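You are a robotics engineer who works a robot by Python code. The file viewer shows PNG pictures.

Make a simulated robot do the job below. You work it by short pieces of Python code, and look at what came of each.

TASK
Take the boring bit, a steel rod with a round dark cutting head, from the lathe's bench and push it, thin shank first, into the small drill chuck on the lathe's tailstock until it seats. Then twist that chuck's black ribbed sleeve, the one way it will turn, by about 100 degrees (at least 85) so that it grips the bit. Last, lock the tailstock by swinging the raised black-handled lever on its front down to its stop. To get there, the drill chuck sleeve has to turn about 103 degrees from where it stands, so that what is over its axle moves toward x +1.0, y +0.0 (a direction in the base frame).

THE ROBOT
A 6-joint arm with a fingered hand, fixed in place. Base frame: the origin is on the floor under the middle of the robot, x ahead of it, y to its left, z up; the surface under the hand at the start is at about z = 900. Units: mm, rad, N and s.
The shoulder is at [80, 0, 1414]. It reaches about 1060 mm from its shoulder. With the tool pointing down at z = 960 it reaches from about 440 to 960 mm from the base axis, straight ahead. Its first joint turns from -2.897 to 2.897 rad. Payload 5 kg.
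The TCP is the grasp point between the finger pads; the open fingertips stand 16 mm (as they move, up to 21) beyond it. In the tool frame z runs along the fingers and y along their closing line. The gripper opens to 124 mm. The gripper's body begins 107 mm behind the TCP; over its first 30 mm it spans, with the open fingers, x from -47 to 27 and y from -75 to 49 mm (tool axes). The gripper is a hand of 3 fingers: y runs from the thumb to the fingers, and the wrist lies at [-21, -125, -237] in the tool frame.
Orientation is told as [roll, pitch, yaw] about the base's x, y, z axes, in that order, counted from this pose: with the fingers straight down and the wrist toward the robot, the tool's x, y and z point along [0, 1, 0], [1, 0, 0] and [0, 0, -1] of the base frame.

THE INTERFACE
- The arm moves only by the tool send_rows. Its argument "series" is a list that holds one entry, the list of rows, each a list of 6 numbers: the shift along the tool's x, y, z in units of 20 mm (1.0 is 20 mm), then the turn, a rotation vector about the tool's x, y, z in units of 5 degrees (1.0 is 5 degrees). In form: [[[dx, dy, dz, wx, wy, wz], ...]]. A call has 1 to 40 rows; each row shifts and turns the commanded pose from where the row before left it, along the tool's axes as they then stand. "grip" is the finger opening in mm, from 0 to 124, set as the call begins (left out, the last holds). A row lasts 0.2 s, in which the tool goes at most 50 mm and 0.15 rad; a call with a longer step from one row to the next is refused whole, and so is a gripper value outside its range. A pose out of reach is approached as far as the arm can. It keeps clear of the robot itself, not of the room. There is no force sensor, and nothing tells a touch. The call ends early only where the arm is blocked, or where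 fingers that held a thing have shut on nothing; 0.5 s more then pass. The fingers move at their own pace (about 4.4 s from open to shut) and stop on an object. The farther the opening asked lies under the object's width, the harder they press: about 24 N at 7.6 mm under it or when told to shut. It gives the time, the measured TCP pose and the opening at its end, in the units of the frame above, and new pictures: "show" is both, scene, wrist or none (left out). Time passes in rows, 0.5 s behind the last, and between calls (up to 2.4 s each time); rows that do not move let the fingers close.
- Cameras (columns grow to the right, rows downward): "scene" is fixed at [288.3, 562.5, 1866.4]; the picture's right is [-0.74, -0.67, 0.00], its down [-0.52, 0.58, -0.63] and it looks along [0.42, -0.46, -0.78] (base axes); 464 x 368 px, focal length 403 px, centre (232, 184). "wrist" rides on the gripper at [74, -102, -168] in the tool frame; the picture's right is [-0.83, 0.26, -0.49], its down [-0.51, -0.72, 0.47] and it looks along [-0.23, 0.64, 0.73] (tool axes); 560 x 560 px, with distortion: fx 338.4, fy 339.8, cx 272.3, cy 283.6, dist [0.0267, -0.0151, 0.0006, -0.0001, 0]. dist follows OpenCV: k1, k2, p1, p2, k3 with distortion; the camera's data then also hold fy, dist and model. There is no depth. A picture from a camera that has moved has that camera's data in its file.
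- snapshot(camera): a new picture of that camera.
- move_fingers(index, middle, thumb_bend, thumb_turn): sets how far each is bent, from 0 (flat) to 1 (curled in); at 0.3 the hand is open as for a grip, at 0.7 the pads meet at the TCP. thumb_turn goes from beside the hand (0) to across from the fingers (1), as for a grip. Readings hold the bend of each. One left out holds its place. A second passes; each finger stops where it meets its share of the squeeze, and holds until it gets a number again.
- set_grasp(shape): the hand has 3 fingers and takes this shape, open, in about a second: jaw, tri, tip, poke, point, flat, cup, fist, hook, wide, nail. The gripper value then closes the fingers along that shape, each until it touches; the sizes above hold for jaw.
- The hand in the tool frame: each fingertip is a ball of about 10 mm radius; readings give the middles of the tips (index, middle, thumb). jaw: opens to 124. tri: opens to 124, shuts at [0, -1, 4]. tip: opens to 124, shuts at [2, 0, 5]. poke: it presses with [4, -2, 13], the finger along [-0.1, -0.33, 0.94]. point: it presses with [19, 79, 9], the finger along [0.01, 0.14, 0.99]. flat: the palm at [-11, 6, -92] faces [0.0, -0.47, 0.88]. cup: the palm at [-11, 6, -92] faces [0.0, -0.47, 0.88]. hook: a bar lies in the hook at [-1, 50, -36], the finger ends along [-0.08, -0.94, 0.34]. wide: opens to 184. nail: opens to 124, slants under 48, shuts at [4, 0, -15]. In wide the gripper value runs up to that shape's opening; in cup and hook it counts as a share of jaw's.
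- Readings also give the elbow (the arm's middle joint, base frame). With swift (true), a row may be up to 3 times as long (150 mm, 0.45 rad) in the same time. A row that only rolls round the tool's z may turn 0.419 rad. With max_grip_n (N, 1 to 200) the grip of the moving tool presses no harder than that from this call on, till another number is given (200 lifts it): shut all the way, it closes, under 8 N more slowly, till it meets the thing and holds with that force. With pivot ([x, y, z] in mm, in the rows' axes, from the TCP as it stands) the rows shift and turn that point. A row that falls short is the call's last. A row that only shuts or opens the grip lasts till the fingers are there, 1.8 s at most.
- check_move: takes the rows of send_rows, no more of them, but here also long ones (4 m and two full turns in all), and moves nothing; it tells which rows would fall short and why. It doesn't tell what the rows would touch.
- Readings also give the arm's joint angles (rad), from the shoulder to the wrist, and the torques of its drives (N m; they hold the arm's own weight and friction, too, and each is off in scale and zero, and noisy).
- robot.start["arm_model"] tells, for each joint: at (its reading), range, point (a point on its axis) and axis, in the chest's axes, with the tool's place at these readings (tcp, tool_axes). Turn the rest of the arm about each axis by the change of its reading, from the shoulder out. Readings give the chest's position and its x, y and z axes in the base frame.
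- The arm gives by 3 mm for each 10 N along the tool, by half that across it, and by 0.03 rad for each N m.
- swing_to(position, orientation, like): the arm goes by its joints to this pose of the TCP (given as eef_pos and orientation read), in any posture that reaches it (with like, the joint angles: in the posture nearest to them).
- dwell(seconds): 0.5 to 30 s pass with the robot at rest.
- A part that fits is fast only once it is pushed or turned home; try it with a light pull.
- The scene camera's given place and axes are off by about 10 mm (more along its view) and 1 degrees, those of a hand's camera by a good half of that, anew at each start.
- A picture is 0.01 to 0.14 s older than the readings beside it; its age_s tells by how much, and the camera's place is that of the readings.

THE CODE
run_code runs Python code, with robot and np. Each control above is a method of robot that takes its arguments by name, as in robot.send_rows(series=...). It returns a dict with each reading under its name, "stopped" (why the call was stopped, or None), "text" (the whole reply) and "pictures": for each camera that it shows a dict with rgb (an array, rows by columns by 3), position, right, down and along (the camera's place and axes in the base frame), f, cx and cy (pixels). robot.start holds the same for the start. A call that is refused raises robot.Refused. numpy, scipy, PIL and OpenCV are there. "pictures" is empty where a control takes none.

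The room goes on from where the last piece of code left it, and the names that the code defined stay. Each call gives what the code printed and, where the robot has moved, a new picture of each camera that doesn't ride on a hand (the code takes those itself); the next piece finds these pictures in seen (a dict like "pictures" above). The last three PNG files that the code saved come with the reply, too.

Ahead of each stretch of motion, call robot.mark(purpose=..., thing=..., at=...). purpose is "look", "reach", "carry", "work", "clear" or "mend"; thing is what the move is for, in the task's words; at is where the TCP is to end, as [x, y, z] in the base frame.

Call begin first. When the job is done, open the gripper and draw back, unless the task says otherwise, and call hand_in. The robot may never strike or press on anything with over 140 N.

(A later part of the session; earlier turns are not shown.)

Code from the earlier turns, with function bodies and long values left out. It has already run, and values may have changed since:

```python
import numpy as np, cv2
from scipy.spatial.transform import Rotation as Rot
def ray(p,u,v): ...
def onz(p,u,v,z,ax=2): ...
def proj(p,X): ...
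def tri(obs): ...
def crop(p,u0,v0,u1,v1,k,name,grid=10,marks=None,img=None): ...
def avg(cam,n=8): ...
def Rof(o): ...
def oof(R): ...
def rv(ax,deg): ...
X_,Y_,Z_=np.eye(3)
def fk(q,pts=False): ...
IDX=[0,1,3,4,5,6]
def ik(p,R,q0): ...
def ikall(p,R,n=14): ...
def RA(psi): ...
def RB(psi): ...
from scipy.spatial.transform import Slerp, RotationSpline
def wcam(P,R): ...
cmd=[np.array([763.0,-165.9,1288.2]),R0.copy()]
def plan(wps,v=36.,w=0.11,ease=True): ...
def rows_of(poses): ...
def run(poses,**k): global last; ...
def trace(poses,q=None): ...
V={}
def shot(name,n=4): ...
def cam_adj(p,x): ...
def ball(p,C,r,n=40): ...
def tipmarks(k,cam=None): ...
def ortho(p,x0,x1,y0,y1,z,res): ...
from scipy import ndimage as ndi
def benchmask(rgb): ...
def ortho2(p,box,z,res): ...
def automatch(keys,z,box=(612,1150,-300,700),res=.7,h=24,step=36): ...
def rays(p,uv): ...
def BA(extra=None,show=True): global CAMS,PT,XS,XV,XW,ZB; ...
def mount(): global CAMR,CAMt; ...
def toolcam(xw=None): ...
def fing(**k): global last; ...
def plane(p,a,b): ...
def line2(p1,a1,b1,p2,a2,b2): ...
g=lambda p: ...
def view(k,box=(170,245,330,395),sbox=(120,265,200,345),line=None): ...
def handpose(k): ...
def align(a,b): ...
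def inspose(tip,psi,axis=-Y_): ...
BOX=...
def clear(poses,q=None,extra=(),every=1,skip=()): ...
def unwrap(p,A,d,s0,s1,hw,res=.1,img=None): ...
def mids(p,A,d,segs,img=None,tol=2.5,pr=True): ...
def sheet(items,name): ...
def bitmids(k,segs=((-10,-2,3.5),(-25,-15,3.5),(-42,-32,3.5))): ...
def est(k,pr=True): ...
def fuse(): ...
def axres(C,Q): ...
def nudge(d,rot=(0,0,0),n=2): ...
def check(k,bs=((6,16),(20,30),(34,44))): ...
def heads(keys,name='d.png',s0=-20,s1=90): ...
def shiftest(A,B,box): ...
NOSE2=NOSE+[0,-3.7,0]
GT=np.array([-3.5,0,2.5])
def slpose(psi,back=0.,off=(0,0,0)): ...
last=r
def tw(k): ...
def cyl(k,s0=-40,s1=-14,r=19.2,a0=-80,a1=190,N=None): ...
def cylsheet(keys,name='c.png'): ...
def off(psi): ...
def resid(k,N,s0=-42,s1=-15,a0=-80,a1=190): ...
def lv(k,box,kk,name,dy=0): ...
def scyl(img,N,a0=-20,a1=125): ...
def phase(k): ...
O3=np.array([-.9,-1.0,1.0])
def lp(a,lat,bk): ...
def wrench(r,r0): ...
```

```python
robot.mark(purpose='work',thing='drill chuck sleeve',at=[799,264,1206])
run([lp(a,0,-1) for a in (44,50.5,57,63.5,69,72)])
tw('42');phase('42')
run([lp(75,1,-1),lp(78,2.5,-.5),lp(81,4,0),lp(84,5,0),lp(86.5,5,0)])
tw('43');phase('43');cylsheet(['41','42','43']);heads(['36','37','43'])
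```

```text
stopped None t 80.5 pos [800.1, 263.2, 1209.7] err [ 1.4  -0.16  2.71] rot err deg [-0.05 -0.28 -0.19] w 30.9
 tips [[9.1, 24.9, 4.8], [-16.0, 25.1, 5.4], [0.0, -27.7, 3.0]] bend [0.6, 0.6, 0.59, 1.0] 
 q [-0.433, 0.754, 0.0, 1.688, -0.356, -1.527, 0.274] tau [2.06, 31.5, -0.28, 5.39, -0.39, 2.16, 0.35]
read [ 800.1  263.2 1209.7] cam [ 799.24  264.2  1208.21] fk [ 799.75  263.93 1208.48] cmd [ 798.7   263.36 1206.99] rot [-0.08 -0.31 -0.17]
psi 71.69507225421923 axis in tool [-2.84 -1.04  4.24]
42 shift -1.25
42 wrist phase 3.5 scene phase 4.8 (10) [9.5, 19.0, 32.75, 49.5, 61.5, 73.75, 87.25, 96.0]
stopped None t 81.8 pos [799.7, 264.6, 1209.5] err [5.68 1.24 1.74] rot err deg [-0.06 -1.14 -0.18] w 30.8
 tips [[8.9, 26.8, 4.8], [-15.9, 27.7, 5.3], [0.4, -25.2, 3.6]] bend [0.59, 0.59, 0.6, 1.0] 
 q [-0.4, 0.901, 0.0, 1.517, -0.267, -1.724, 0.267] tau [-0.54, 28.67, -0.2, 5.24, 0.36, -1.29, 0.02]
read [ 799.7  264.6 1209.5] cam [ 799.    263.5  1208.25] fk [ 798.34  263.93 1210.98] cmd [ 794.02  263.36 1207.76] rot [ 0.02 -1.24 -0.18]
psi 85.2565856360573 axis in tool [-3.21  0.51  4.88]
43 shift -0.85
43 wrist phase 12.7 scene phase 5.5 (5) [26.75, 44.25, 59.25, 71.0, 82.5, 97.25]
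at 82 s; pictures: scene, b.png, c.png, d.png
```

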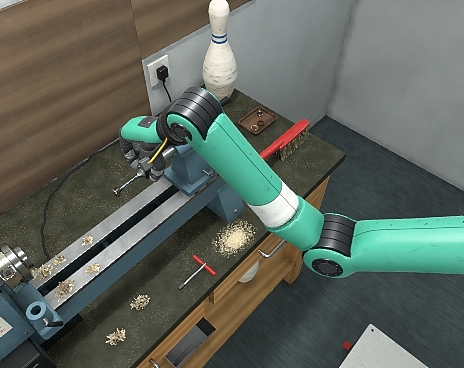

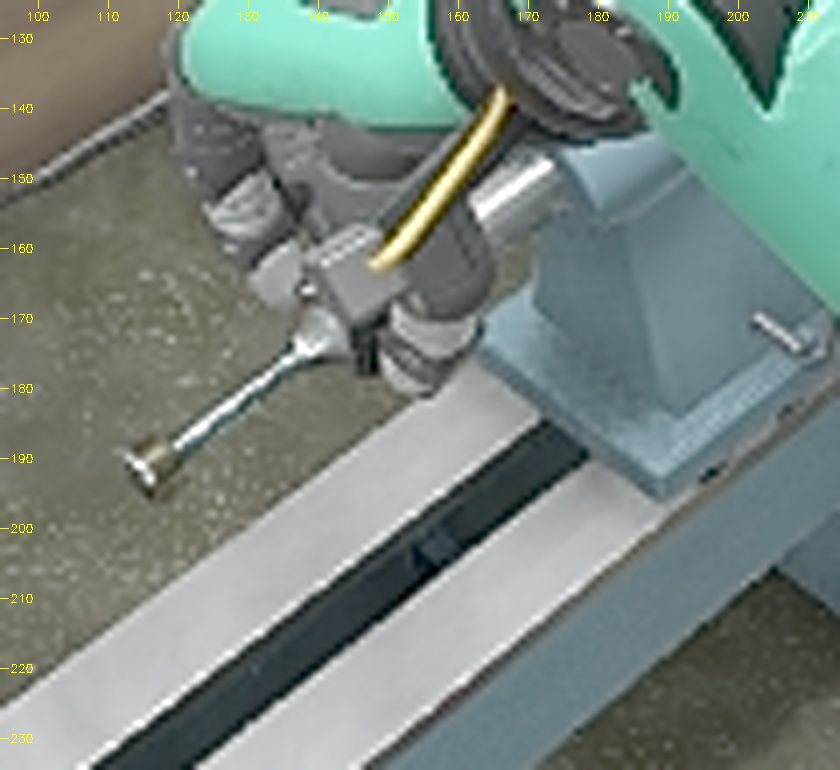

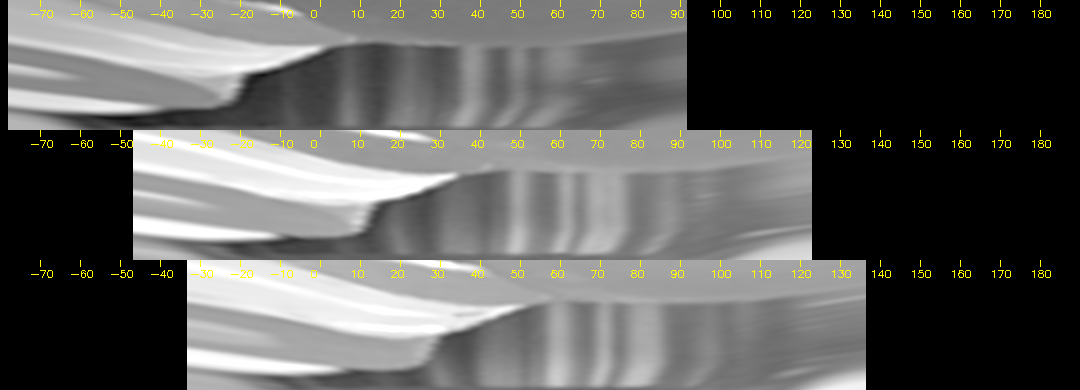

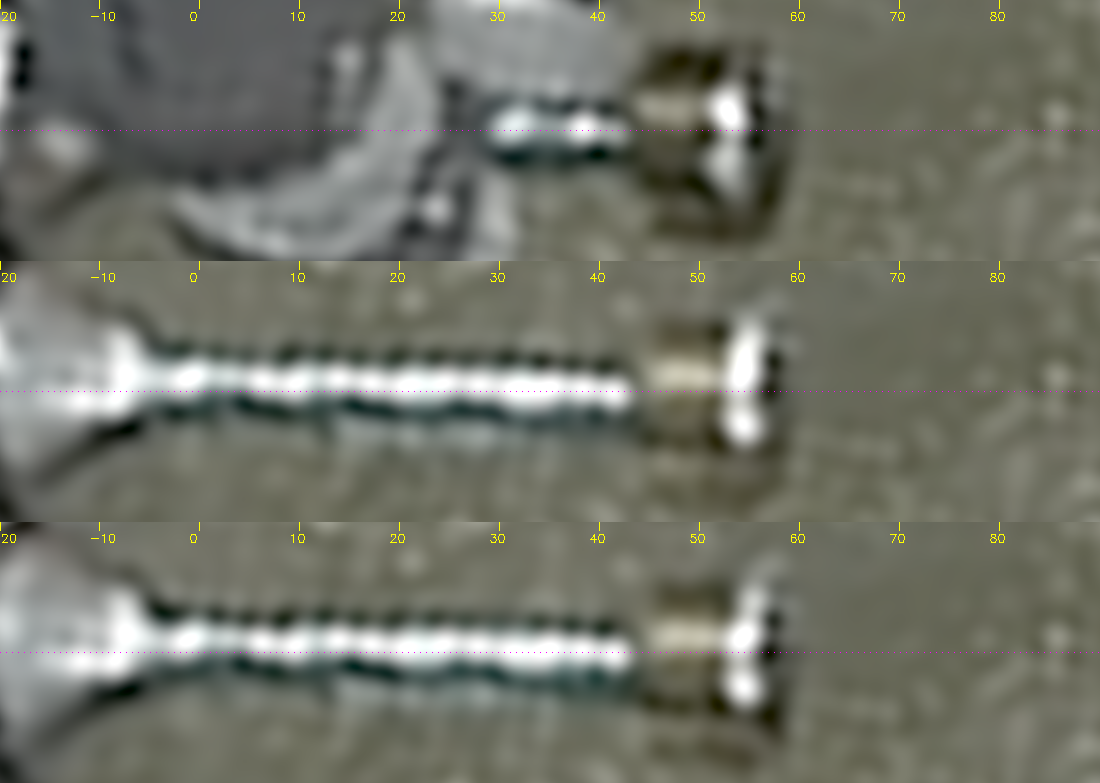

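```python
sh=lambda k:dict(CAMS[k],position=CAMS[k]['position']+[0,-3.7,0])
top=tri([(sh('1'),223.5,250.5),(CAMS['30'],434.5,547.5)]);base=tri([(sh('1'),186,269.3),(CAMS['30'],376.5,513),(CAMS['27'],523.5,534.5)]);ax_=tri([(CAMS['30'],340.7,443),(CAMS['24'],45,139)])
print(top,base,ax_);print('bend',tri([(sh('1'),154,286),(CAMS['30'],331.5,478),(CAMS['24'],33,104)]))
LPIV=np.array([727.5,135.0,1127.0]);th0=np.degrees(np.arctan2(LPIV[1]-top[0][1],top[0][2]-LPIV[2]));print(th0)
def lvpose(th,psi=28,back=0.,rad=67.,off=(0,0,0)):
    R=rv(X_,th-90)@RA(psi);c_=LPIV+rad*np.array([0,-np.sin(np.radians(th)),np.cos(np.radians(th))])
    return c_+np.array(off)-R@(GT+[0,0,back]),R
BOX['wheel']=((752.5,52,1157),(848,69,1252));BOX['tbody']=((760,78,1100),(840,190,1230));BOX['tbase']=((750,76,1077),(850,192,1100))
HF=[((8,19,4),11),((-16,19,4),11),((0,-19,3),12),((8,33,-12),12),((-18,33,-12),12)]
for psi in (20,30):
    print(psi);o,e=ikall(*lvpose(20,psi));print(o)
    clear([lvpose(t,psi) for t in range(20,131,11)],q=[x for x in o if x[5]<0][0],extra=HF,skip=('lever',))
```

```text
(array([ 726.  ,  103.76, 1211.4 ]), [np.float64(0.926320961724458), np.float64(0.9263209617241063)]) (array([ 725.65,  119.12, 1171.05]), [np.float64(0.7128020975762493), np.float64(0.6021696065730029), np.float64(0.16855707443485798)]) (array([ 760.39,  137.26, 1125.16]), [np.float64(1.075805984328824), np.float64(1.0758059843289625)])
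bend (array([ 731.88,  135.72, 1125.57]), [np.float64(1.1563715092283957), np.float64(1.9866344757116954), np.float64(2.7660844421898827)])
20.310010339756413
20
[array([-0.19,  0.07,  0.  ,  2.15,  0.17, -0.56, -1.37])]
0 [ 725.  114. 1187.] [-0.19  0.07  0.    2.15  0.17 -0.56 -1.37] e0.0 dq0.00 clear 14 h11 tbody
1 [ 725.  103. 1182.] [-0.16  0.05  0.    2.13  0.21 -0.47 -1.22] e0.0 dq0.15 clear 14 h11 tbody
2 [ 725.   93. 1175.] [-0.14  0.03  0.    2.11  0.23 -0.38 -1.06] e0.0 dq0.17 clear 14 h11 tbody
3 [ 725.   85. 1166.] [-0.12  0.01  0.    2.09  0.21 -0.3  -0.85] e0.0 dq0.21 clear 10 h12 wheel
4 [ 725.   78. 1156.] [-0.11 -0.01  0.    2.05  0.09 -0.21 -0.56] e0.0 dq0.30 clear 6 h12 wheel
5 [ 725.   74. 1144.] [-0.12 -0.02  0.    2.02 -0.24 -0.15 -0.04] e0.0 dq0.51 clear 6 h12 wheel
6 [ 725.   72. 1132.] [-0.13 -0.03  0.    1.98 -0.88 -0.13  0.77] e0.0 dq0.82 clear 8 h12 wheel
7 [ 725.   72. 1120.] [-0.14 -0.04  0.    1.95 -1.36 -0.18  1.44] e0.0 dq0.66 clear 14 h11 tbody
8 [ 725.   74. 1108.] [-0.17 -0.04  0.    1.91 -1.55 -0.25  1.8 ] e0.0 dq0.37 clear 14 h11 tbody
9 [ 725.   79. 1097.] [-0.2  -0.04  0.    1.88 -1.6  -0.34  2.04] e0.0 dq0.23 clear 10 h11 tbase
10 [ 725.   86. 1087.] [-0.24 -0.04  0.    1.85 -1.6  -0.42  2.22] e0.0 dq0.18 clear 4 h11 tbase
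30
[array([-0.3 ,  0.11,  0.  ,  2.15, -0.3 , -0.67, -0.99]), array([-0.3 ,  0.11,  0.  ,  2.15,  2.84,  0.67,  2.15])]
0 [ 725.  114. 1187.] [-0.3   0.11  0.    2.15 -0.3  -0.67 -0.99] e0.0 dq0.00 clear 11 h11 tbody
1 [ 725.  103. 1182.] [-0.26  0.1   0.    2.15 -0.27 -0.63 -0.83] e0.0 dq0.17 clear 11 h11 tbody
2 [ 725.   93. 1175.] [-0.23  0.08  0.    2.15 -0.24 -0.59 -0.65] e0.0 dq0.18 clear 11 h11 tbody
3 [ 725.   85. 1166.] [-0.19  0.06  0.    2.14 -0.23 -0.55 -0.46] e0.0 dq0.19 clear 8 h12 wheel
4 [ 725.   78. 1156.] [-0.17  0.04  0.    2.13 -0.24 -0.5  -0.26] e0.0 dq0.20 clear 3 h12 wheel
5 [ 725.   74. 1145.] [-0.15  0.02  0.    2.11 -0.27 -0.45 -0.04] e0.0 dq0.22 clear 3 h12 wheel
6 [ 725.   72. 1133.] [-0.13  0.    0.    2.08 -0.32 -0.41  0.21] e0.0 dq0.25 clear 6 h12 wheel
7 [ 725.   72. 1121.] [-0.13 -0.01  0.    2.05 -0.41 -0.37  0.49] e0.0 dq0.28 clear 10 h15 wheel
8 [ 725.   74. 1109.] [-0.13 -0.03  0.    2.02 -0.52 -0.35  0.79] e0.0 dq0.31 clear 10 h0 wheel
9 [ 725.   79. 1097.] [-0.14 -0.04  0.    1.98 -0.66 -0.33  1.12] e0.0 dq0.33 clear 7 h11 tbase
10 [ 725.   86. 1087.] [-0.16 -0.04  0.    1.95 -0.8  -0.34  1.45] e0.0 dq0.33 clear 1 h11 tbase
at 82 s; pictures: none, as the robot has not moved
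```

```python
LPIV=np.array([726.0,136.2,1125.7]);PSI=27
OL=np.array([-1.2,0,0.8])
GL=lvpose(20.7,PSI,1.0,70,OL);PL=lvpose(20.7,PSI,45,70,OL)
Rm=Slerp([0,1],Rot.from_matrix([cmd[1],GL[1]]))
c0=[cmd[0].copy(),cmd[1].copy()]
rel=[lp(86.5,4,0),lp(86.5,1.5,0),lp(86.5,0,0),lp(86.5,0,0),lp(86.5,0,0)]
cmd[0],cmd[1]=rel[-1]
wp=[((786,262,1256),Rm(.07).as_matrix()),((712,215,1262),Rm(.5).as_matrix()),PL,GL]
ps=plan(wp,v=30,w=.12);cmd[0],cmd[1]=c0
HO=[((8,36,4),11),((-16,36,4),11),((0,-37,3),12),((8,47,-14),12),((-18,47,-14),12)]
BOX['lever']=((718,96,1165),(734,127,1215));BOX['lever2']=((720,116,1120),(762,141,1170))
clear(ps,extra=HO);print(len(ps),robot.check_move(series=[rows_of(rel+ps+[lvpose(t,PSI,1,70,OL) for t in range(30,125,10)])])['text'])
```

```text
0 [ 797.  263. 1219.] [-0.4   0.92  0.    1.51 -0.27 -1.75  0.25] e0.0 dq0.02 clear 2 h11 chuck
1 [ 792.  263. 1243.] [-0.41  0.94  0.    1.53 -0.3  -1.77  0.2 ] e0.0 dq0.04 clear 8 h11 chuck
2 [ 784.  262. 1257.] [-0.43  0.93  0.    1.59 -0.34 -1.78  0.14] e0.0 dq0.07 clear 21 h11 chuck
3 [ 772.  258. 1259.] [-0.46  0.89  0.    1.67 -0.4  -1.76  0.05] e0.0 dq0.09 clear 24 h11 chuck
4 [ 758.  251. 1260.] [-0.49  0.83  0.    1.76 -0.45 -1.73 -0.05] e0.0 dq0.10 clear 27 h11 chuck
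5 [ 743.  242. 1261.] [-0.51  0.77  0.    1.86 -0.5  -1.69 -0.15] e0.0 dq0.10 clear 29 h11 chuck
6 [ 728.  232. 1262.] [-0.52  0.7   0.    1.95 -0.53 -1.65 -0.24] e0.0 dq0.09 clear 35 h11 chuck
7 [ 717.  221. 1262.] [-0.53  0.64  0.    2.03 -0.55 -1.59 -0.33] e0.0 dq0.09 clear 42 h11 chuck
8 [ 710.  211. 1262.] [-0.54  0.57  0.    2.09 -0.56 -1.52 -0.42] e0.0 dq0.08 clear 48 h11 chuck
9 [ 703.  201. 1256.] [-0.53  0.5   0.    2.15 -0.56 -1.43 -0.49] e0.0 dq0.09 clear 44 h11 tbody
10 [ 697.  189. 1247.] [-0.52  0.41  0.    2.2  -0.54 -1.32 -0.57] e0.0 dq0.11 clear 38 h11 tbody
11 [ 692.  177. 1235.] [-0.5   0.32  0.    2.23 -0.52 -1.19 -0.64] e0.0 dq0.13 clear 35 h11 tbody
12 [ 687.  164. 1221.] [-0.47  0.22  0.    2.26 -0.48 -1.05 -0.71] e0.0 dq0.14 clear 38 h11 tbody
13 [ 684.  151. 1209.] [-0.43  0.13  0.    2.27 -0.43 -0.9  -0.8 ] e0.0 dq0.15 clear 37 h12 lever
14 [ 683.  138. 1199.] [-0.38  0.06  0.    2.26 -0.35 -0.75 -0.92] e0.0 dq0.15 clear 26 h12 lever
15 [ 690.  126. 1193.] [-0.33  0.04  0.    2.24 -0.26 -0.67 -1.02] e0.0 dq0.09 clear 13 h12 lever
16 [ 712.  118. 1190.] [-0.29  0.08  0.    2.19 -0.2  -0.65 -1.06] e0.0 dq0.06 clear 2 h12 lever
17 [ 722.  114. 1189.] [-0.27  0.09  0.    2.17 -0.18 -0.64 -1.08] e0.0 dq0.02 clear 1 h12 lever
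18 every row is in reach
fingertips at the last pose, as now bent (base frame): [[740.0, 75.0, 1117.0], [740.0, 53.0, 1104.0], [714.0, 91.0, 1072.0]]
at 82 s; pictures: scene
```

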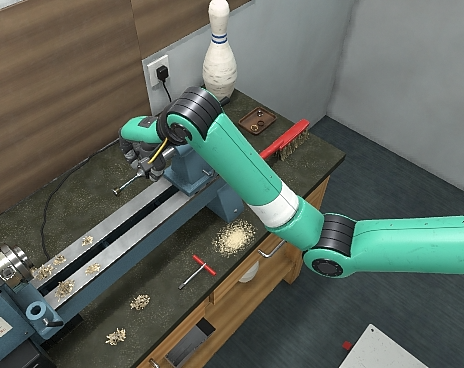

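```python
robot.mark(purpose='clear',thing='drill chuck sleeve',at=[786,262,1256])
run(rel[:3],grip=54)
assert last['gripper_width']>48
robot.mark(purpose='reach',thing='tailstock lever',at=[round(float(x)) for x in GL[0]])
ps2=ps[:15]+[lvpose(20.7,PSI,b_,70,OL) for b_ in (38,22,9,3,1)]
run(ps2)
w,s=shot('44');P_,R_=est('44');fuse();CAMS['44']=cam_adj(V['44']['w'],XW)
u=np.array([0,-np.sin(np.radians(20.7)),np.cos(np.radians(20.7))]);print('handle in tool',R_.T@(LPIV+70*u-P_))
crop(s,100,90,260,220,7,'b.png',img=g(s))
crop(w,130,220,350,420,5,'a.png',img=g(w),marks=proj(CAMS['44'],np.vstack([np.linspace(LPIV,LPIV+90*u,10),np.linspace(LPIV,LPIV+[35,0,0],4)])))
def sphase(img):
    U=scyl(img,NOSE2);th=np.arange(-20,125,.25);pf=np.log(U.mean(0)+5);pf=pf-ndi.gaussian_filter1d(pf,30);z=(pf*np.exp(-((th-35)/22)**4)*np.exp(1j*np.radians(th)*24)).sum();return round(90+(np.degrees(np.angle(z))/24-4.4)%15,1),round(abs(z))
print('sleeve',sphase(s['rgb']))
```

```text
stopped None t 83.5 pos [798.8, 265.8, 1205.8] err [-0.21  2.44 -2.26] rot err deg [ 0.    0.   -0.23] w 54.6
 tips [[8.2, 36.1, 5.3], [-15.5, 36.7, 5.2], [-0.5, -38.3, 2.6]] bend [0.53, 0.52, 0.52, 1.0] 
 q [-0.398, 0.913, 0.0, 1.489, -0.26, -1.731, 0.269] tau [1.0, 34.5, -0.4, 6.45, -0.26, 1.57, 0.25]
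stopped None t 87.9 pos [724.4, 115.1, 1187.3] err [ 2.72  0.92 -1.97] rot err deg [ 0.31  0.13 -0.26] w 54.6
 tips [[8.2, 36.1, 5.3], [-15.5, 36.7, 5.2], [-0.5, -38.3, 2.6]] bend [0.53, 0.53, 0.52, 1.0] 
 q [-0.272, 0.098, 0.0, 2.161, -0.19, -0.635, -1.061] tau [0.91, 18.57, -0.15, 7.98, -0.05, 1.96, 0.37]
read [ 724.4  115.1 1187.3] cam [ 721.75  113.67 1186.18] fk [ 723.39  114.54 1189.16] cmd [ 721.68  114.18 1189.27] rot [ 0.36  0.1  -0.23]
handle in tool [-4.69 -0.02  3.09]
sleeve (np.float64(99.7), 25)
at 88 s; pictures: scene, w_44.png, b.png, a.png
```

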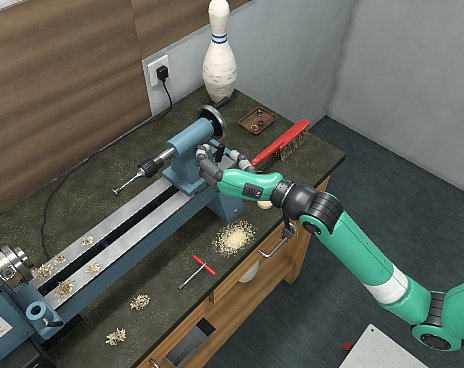

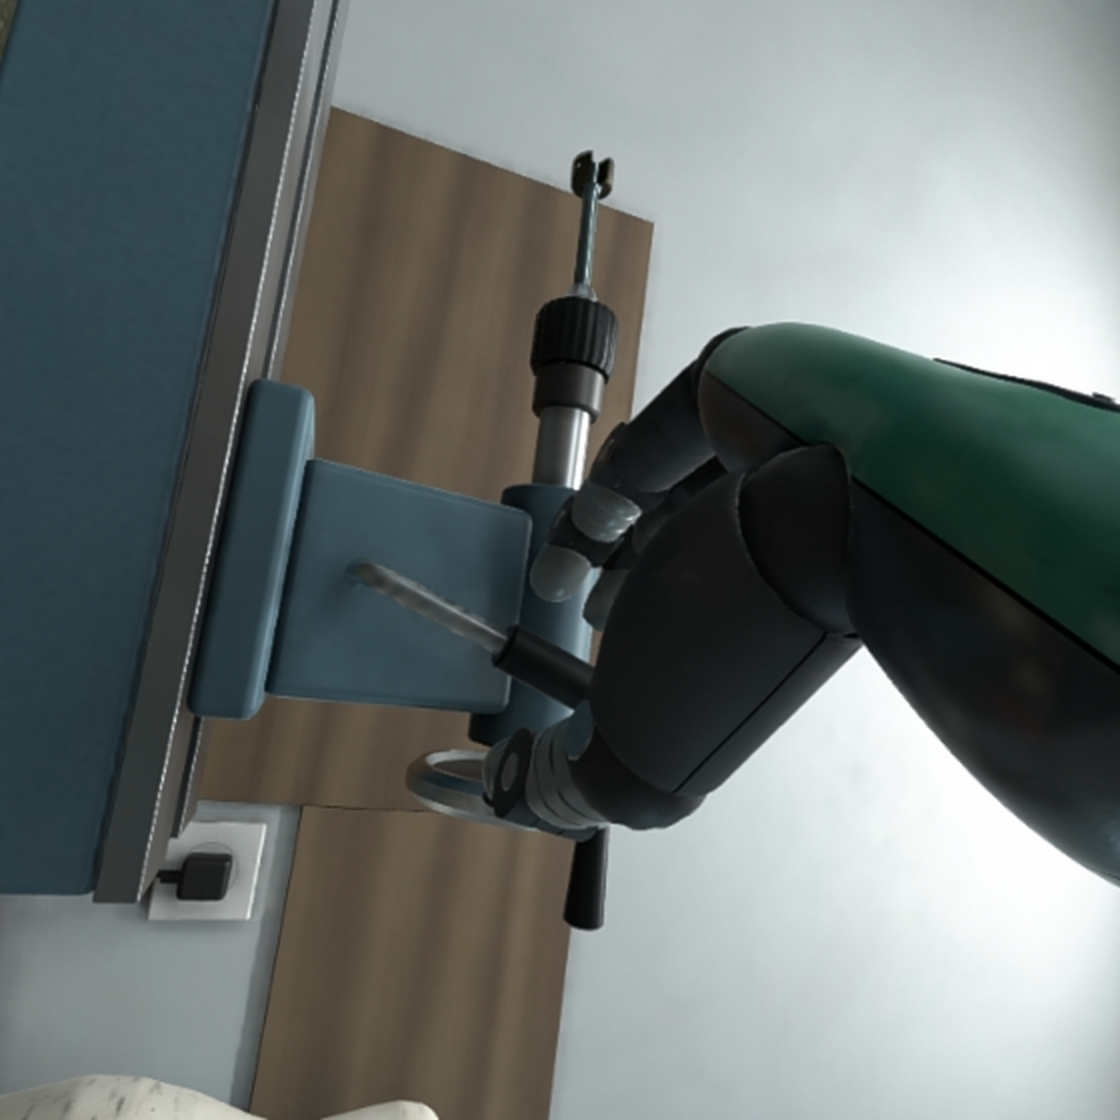

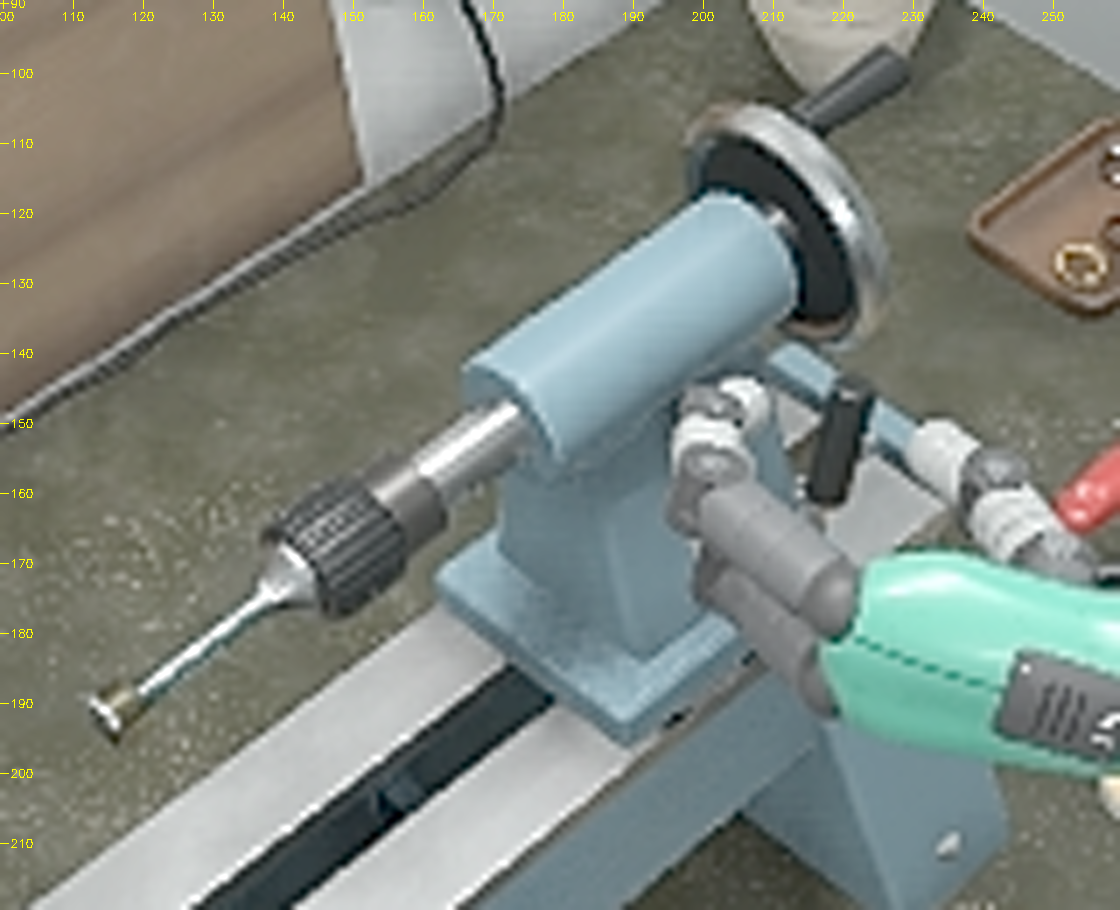

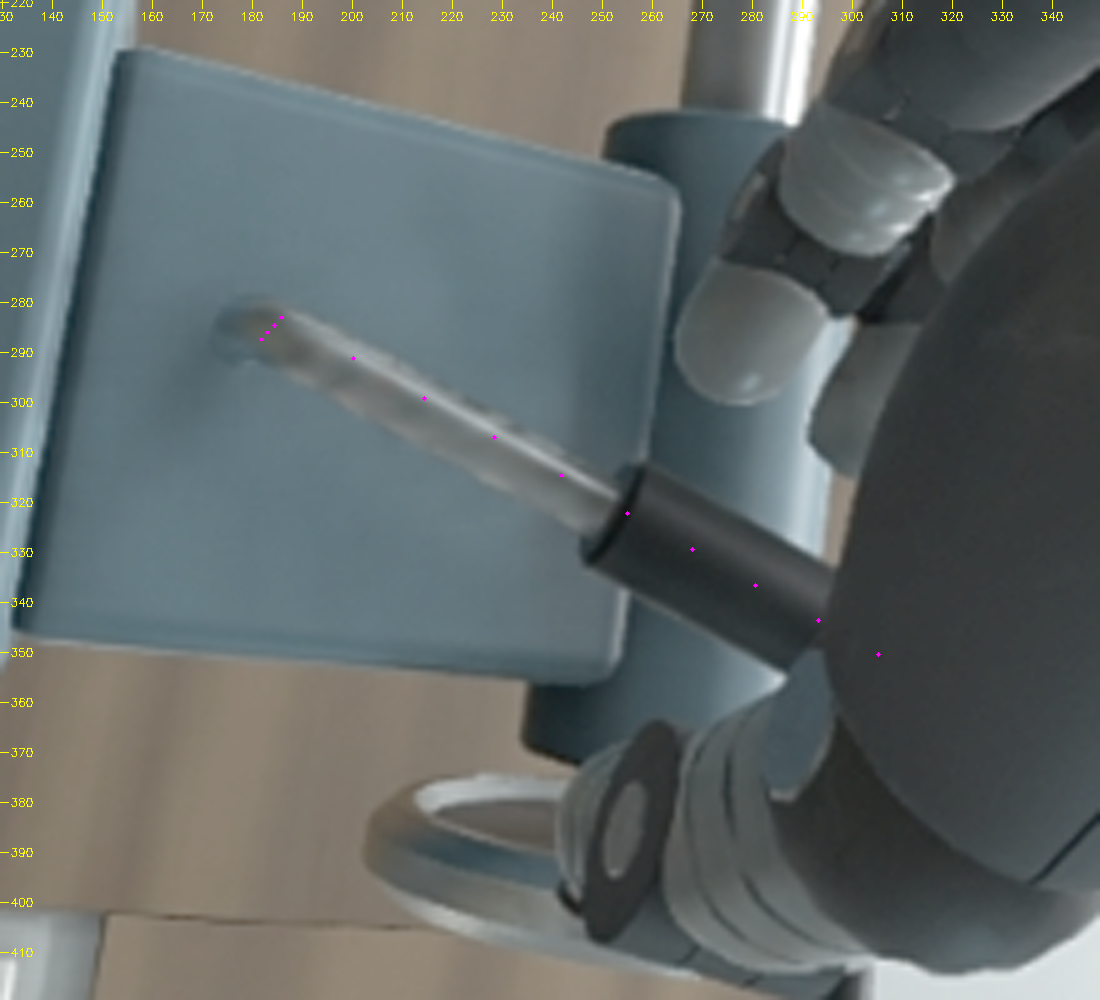

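```python
print(onz(CAMS['44'],178,286.5,760.5,0))
LPIV=np.array([726.0,136.6,1123.4]);RAD=72.5;OL=np.array([-.8,0,1.0])
robot.mark(purpose='work',thing='tailstock lever',at=[722,68,1115])
def lvview(k):
    w,s=shot(k);P_,R_=est(k);fuse();CAMS[k]=cam_adj(V[k]['w'],XW)
    c_=P_+R_@(GT+[0,0,1])-LPIV;print('hand angle',np.degrees(np.arctan2(-c_[1],c_[2])),'radius',np.hypot(c_[1],c_[2]),'dx',c_[0])
    print('tailstock shift',shiftest(V['44']['s']['rgb'],s['rgb'],(135,140,182,180)),'bit',shiftest(V['44']['s']['rgb'],s['rgb'],(108,184,120,198)),'sleeve',sphase(s['rgb']))
    crop(s,100,90,280,230,6,'b.png',img=g(s));return w,s
run([lvpose(20.5,PSI,.5,RAD,OL)]*8+[lvpose(t,PSI,.5,RAD,OL) for t in (22.5,27,33,39,43)],grip=0)
w,s=lvview('45');print(wrench(last,[0.9,18.3,0,7.98,-0.05,1.96,0.37]))
```

```text
[ 760.5   136.25 1123.13]
stopped None t 90.8 pos [724.7, 91.7, 1176.0] err [2.17 1.16 0.21] rot err deg [ 0.17  0.06 -0.07] w 11.2
 tips [[8.8, 13.9, 5.5], [-16.4, 15.6, 4.4], [-0.4, -14.5, 2.2]] bend [0.68, 0.66, 0.66, 1.0] 
 q [-0.195, 0.063, 0.0, 2.147, -0.134, -0.524, -0.716] tau [1.36, 14.09, 0.36, 7.75, -0.21, 1.4, 0.43]
read [ 724.7   91.7 1176. ] cam [ 724.56   92.13 1174.27] fk [ 725.61   91.6  1176.87] cmd [ 722.53   90.54 1175.79] rot [ 0.19  0.01 -0.04]
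hand angle 42.013136205226324 radius 72.209141987975 dx 1.9666844948339985
tailstock shift 0.008600911695812941 bit -0.07830299209988642 sleeve (np.float64(99.7), 25)
(array([ 2.05, -7.8 , -5.9 ]), array([ 0.15, -0.78, -0.16]))
at 91 s; pictures: scene, w_45.png, b.png
```

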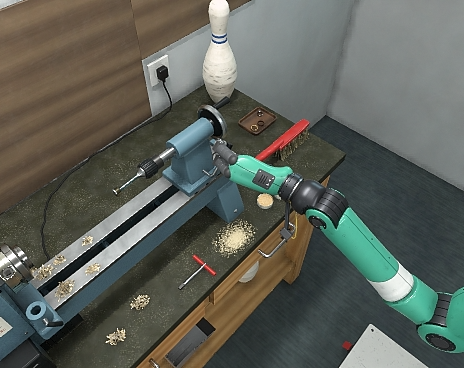

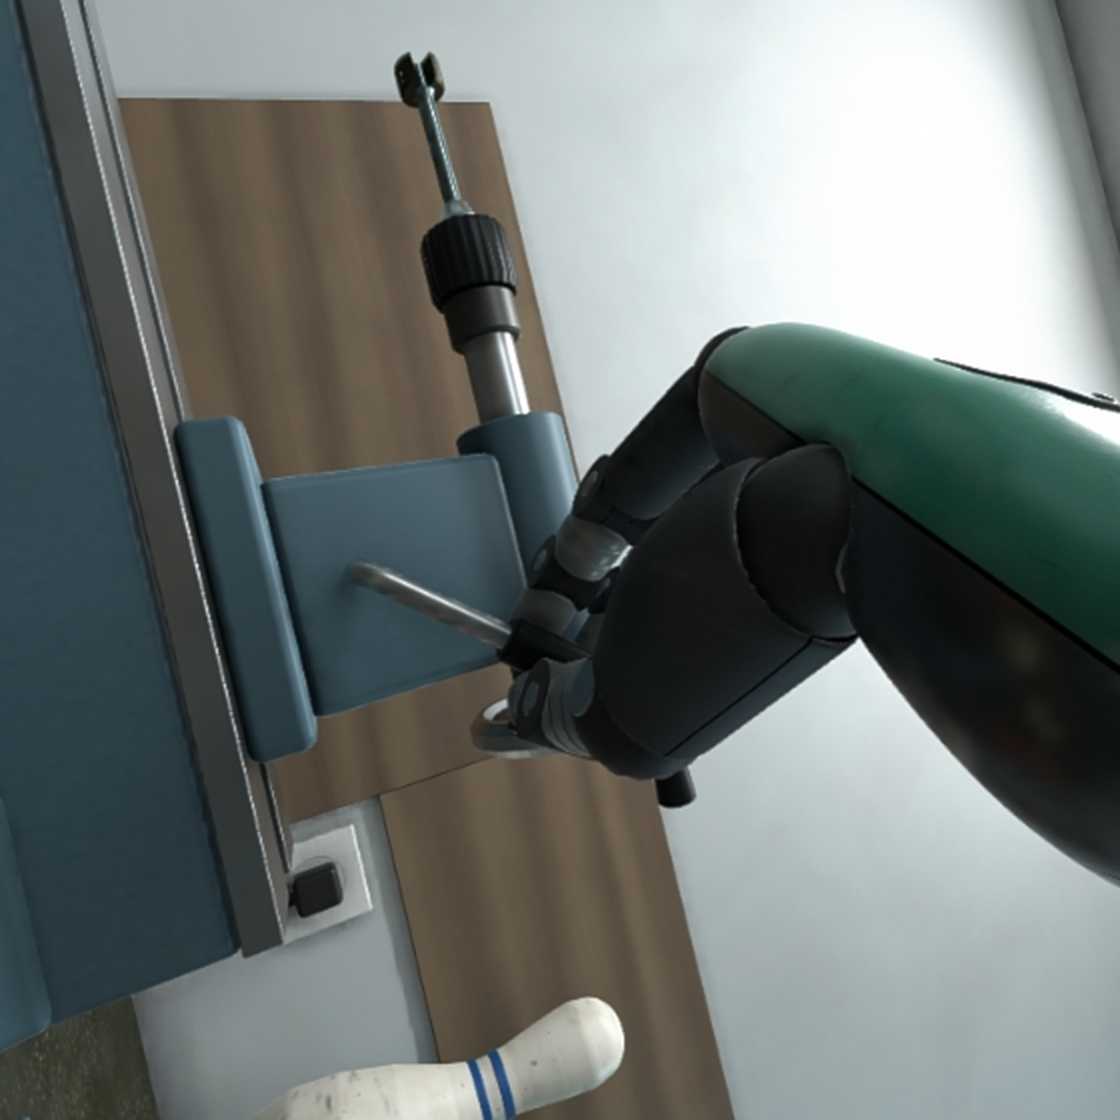

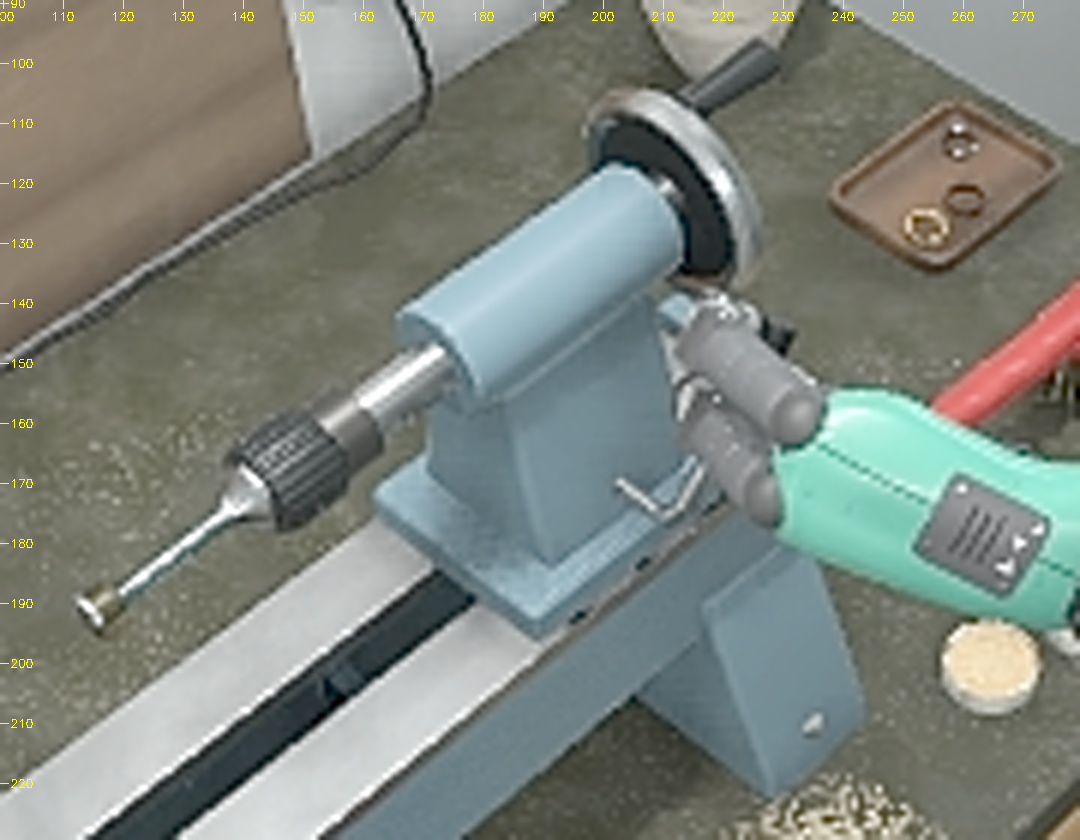

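```python
def lvang(k):
    p=CAMS[k];best=None
    im=p['rgb'].astype(float);sc=ndi.gaussian_filter(im[...,0]/(im[...,2]+10),1.2)
    A=np.arange(10,140,.25);S=[]
    for t in A:
        u=np.array([0,-np.sin(np.radians(t)),np.cos(np.radians(t))]);uv=proj(p,LPIV+np.outer(np.arange(15,46,1.5),u));S.append(ndi.map_coordinates(sc,[uv[:,1],uv[:,0]],order=1).mean())
    S=ndi.uniform_filter1d(np.array(S),32);return A[S.argmax()]
run([lvpose(t,PSI,.5,RAD,OL) for t in (46,52,58.5,65,71,76,79)])
w,s=lvview('46');print([lvang(k) for k in ('44','45','46')])
```

```text
stopped None t 92.5 pos [725.2, 68.3, 1140.4] err [ 2.67 -0.83  1.5 ] rot err deg [ 0.01 -0.07  0.02] w 11.1
 tips [[8.8, 13.9, 5.5], [-16.4, 15.6, 4.4], [-0.4, -14.5, 2.2]] bend [0.68, 0.66, 0.66, 1.0] 
 q [-0.122, -0.003, 0.0, 2.075, -0.26, -0.337, 0.038] tau [-0.58, 11.85, -0.18, 6.91, 0.32, 1.14, 0.39]
read [ 725.2   68.3 1140.4] cam [ 724.94   69.18 1138.42] fk [ 725.53   68.52 1141.15] cmd [ 722.53   69.13 1138.9 ] rot [ 0.07 -0.12  0.11]
hand angle 77.73461790146031 radius 73.35357100100714 dx 2.308232912789663
tailstock shift 0.09785031813824582 bit -0.10233243609051888 sleeve (np.float64(99.8), 25)
[np.float64(21.25), np.float64(40.0), np.float64(72.25)]
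at 93 s; pictures: scene, w_46.png, b.png
```

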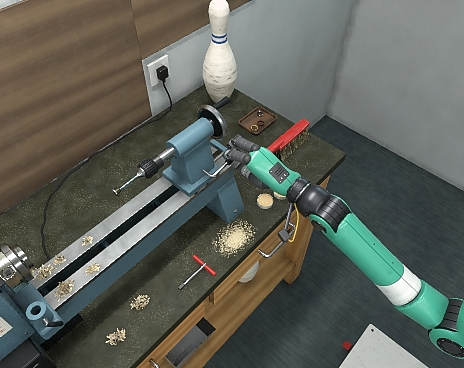

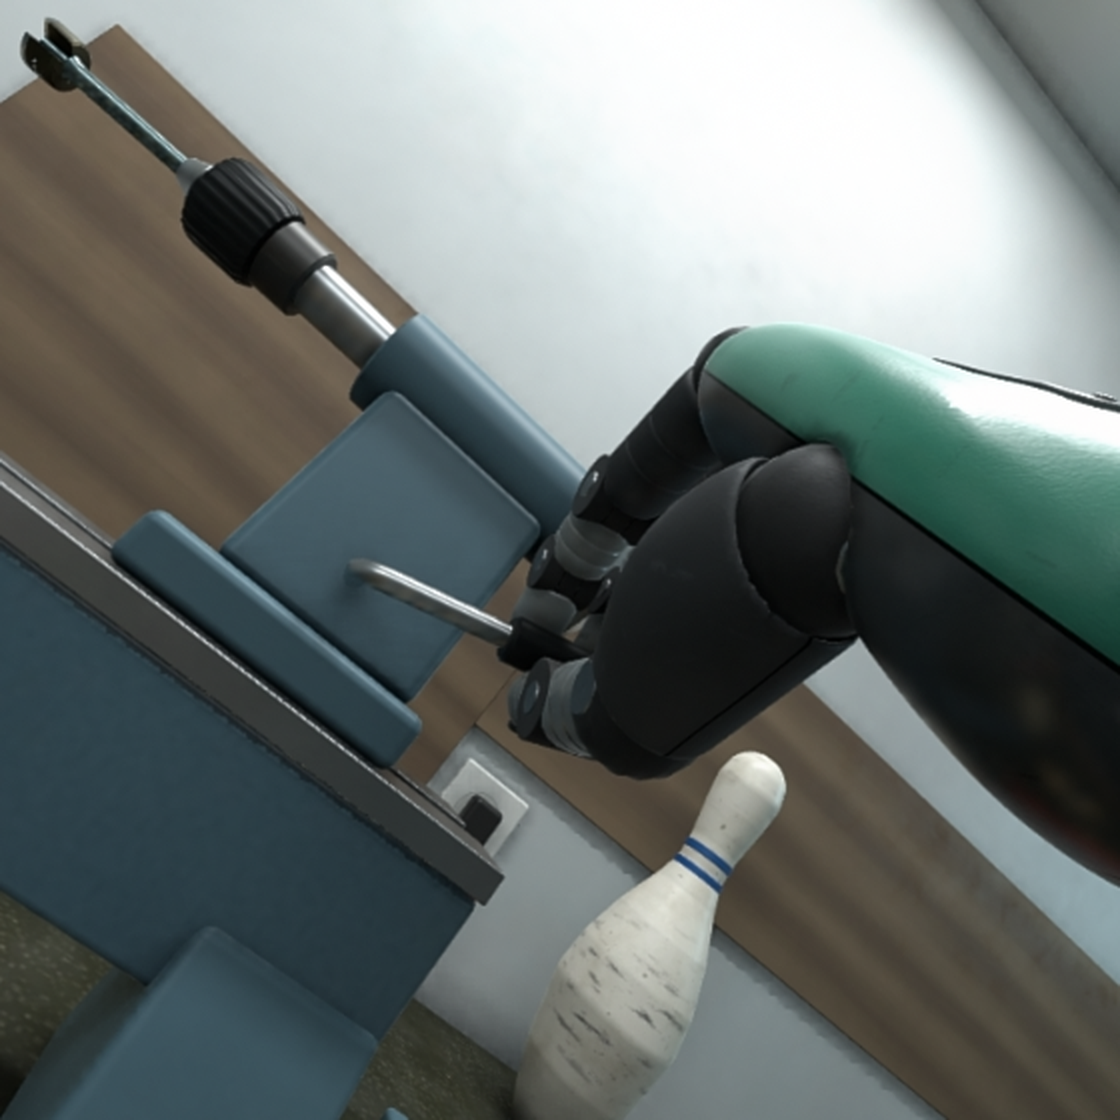

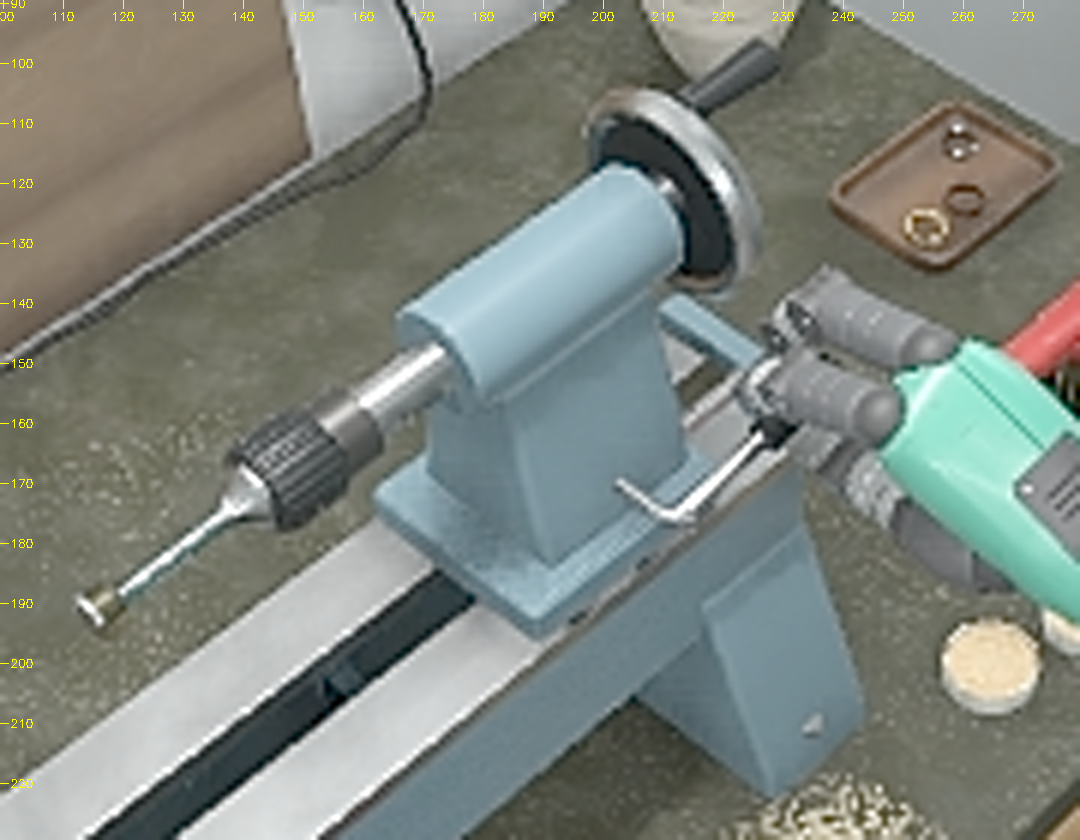

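```python
run([lvpose(t,PSI,.5,RAD,OL) for t in (82,86.5,90.5,93)])
w,s=lvview('47')
```

```text
stopped None t 93.6 pos [725.3, 65.9, 1123.2] err [ 2.77 -1.72  1.05] rot err deg [-0.13  0.01 -0.12] w 11.1
 tips [[8.8, 13.9, 5.5], [-16.6, 16.3, 5.5], [-0.4, -14.5, 2.2]] bend [0.67, 0.66, 0.66, 1.0] 
 q [-0.12, -0.023, 0.0, 2.033, -0.457, -0.295, 0.468] tau [-3.09, 11.52, -0.21, 7.63, 0.53, 1.45, 0.42]
read [ 725.3   65.9 1123.2] cam [ 724.31   67.4  1122.36] fk [ 725.55   66.2  1122.7 ] cmd [ 722.53   67.62 1122.15] rot [-0.13  0.1  -0.07]
hand angle 91.84522902874498 radius 73.57015072151484 dx 2.1217334360874247
tailstock shift 0.10009317081162877 bit -0.08085352968285782 sleeve (np.float64(99.7), 24)
at 94 s; pictures: scene, w_47.png, b.png
```

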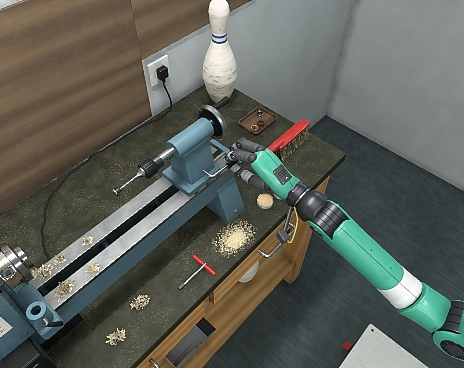

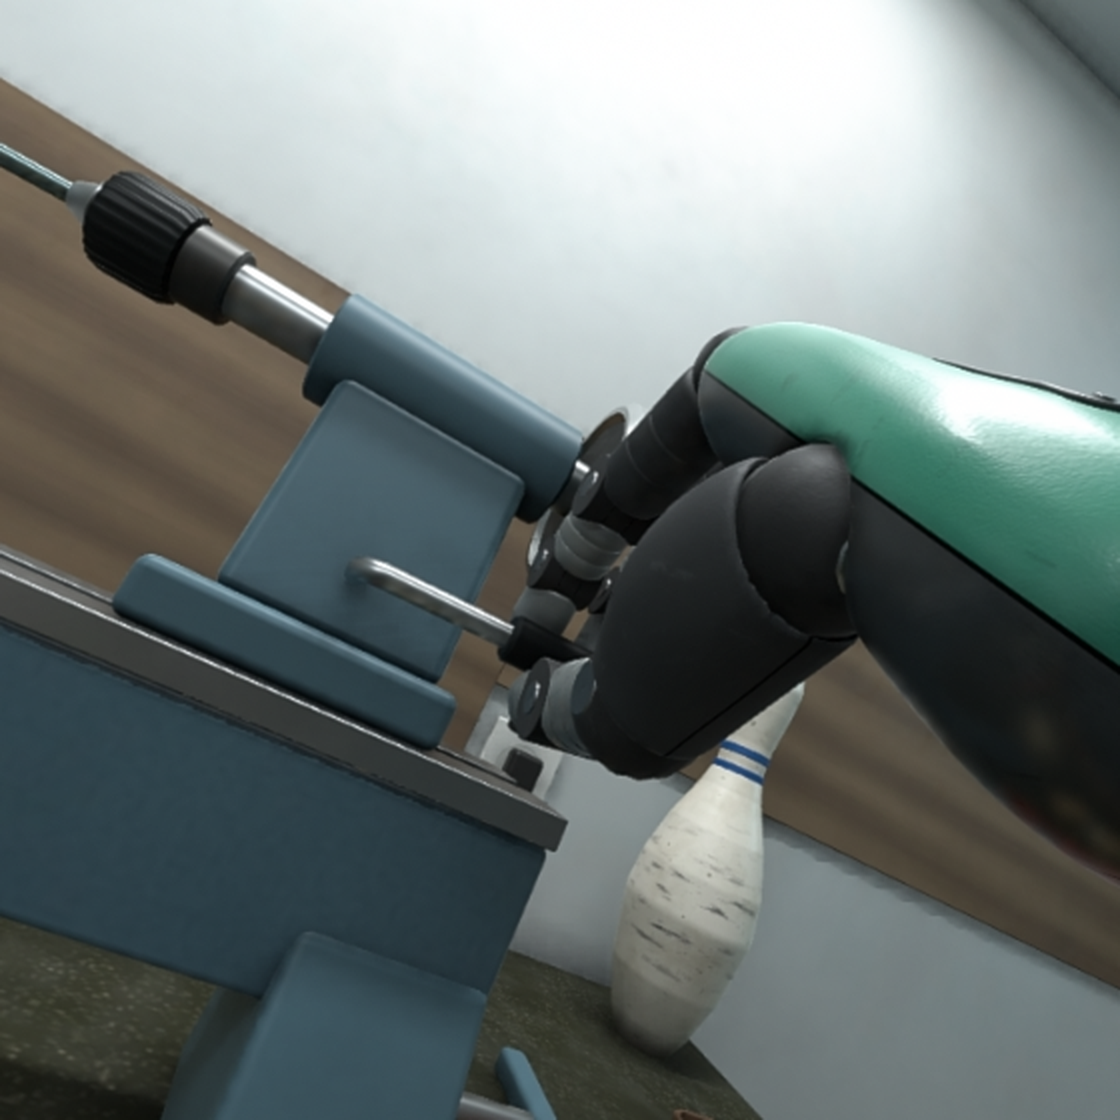

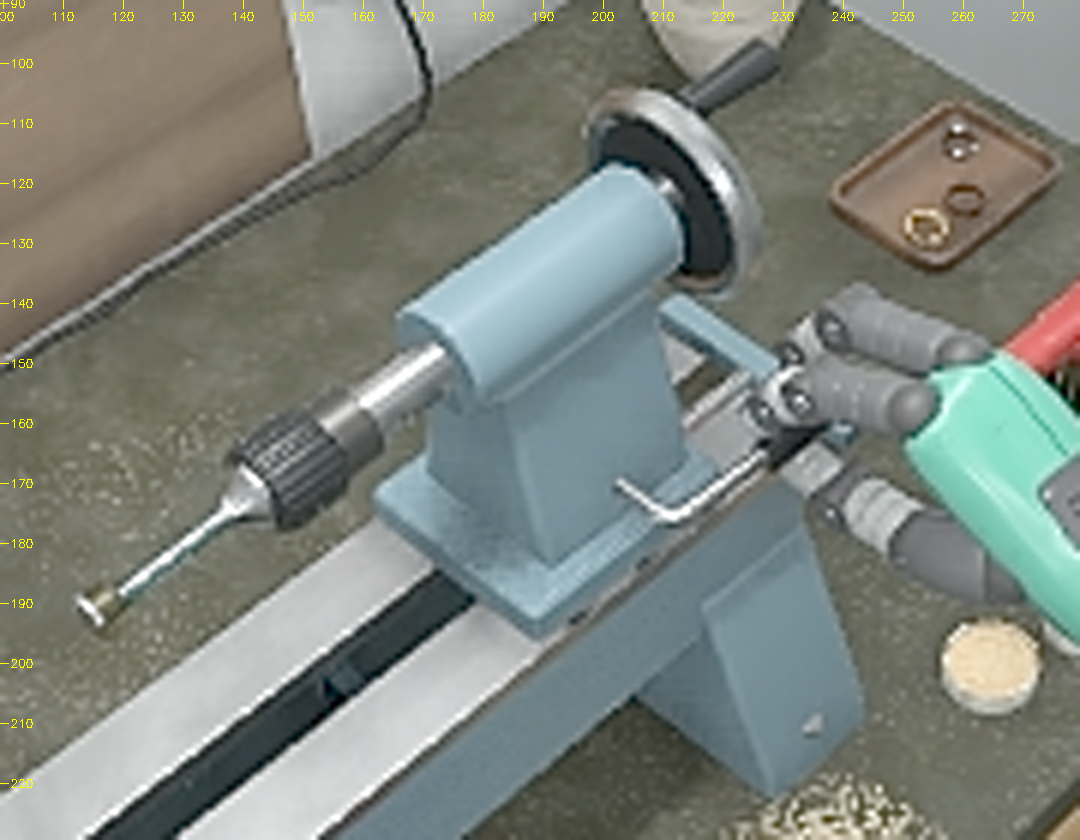

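```python
RAD=73.8
run([lvpose(t,PSI,.5,RAD,OL) for t in (96,100.5,104.5,107)])
w,s=lvview('48')
```

```text
stopped None t 94.8 pos [727.8, 69.7, 1109.5] err [5.27 0.73 4.35] rot err deg [-0.06 -0.3   0.22] w 9.7
 tips [[9.9, 18.2, 5.8], [-15.3, 17.7, 7.0], [-1.3, -4.0, 0.1]] bend [0.64, 0.64, 0.75, 1.0] 
 q [-0.131, -0.031, 0.0, 1.986, -0.71, -0.274, 0.96] tau [-3.9, 2.4, -0.39, 3.01, 0.57, 0.1, 0.11]
read [ 727.8   69.7 1109.5] cam [ 726.29   70.8  1109.09] fk [ 727.64   70.09 1110.02] cmd [ 722.53   68.97 1105.15] rot [-0.09 -0.29  0.14]
hand angle 103.35252407846006 radius 71.23655773560532 dx 4.3778276469296316
tailstock shift 0.09345817383742498 bit -0.09925735745931968 sleeve (np.float64(99.7), 25)
at 95 s; pictures: scene, w_48.png, b.png
```

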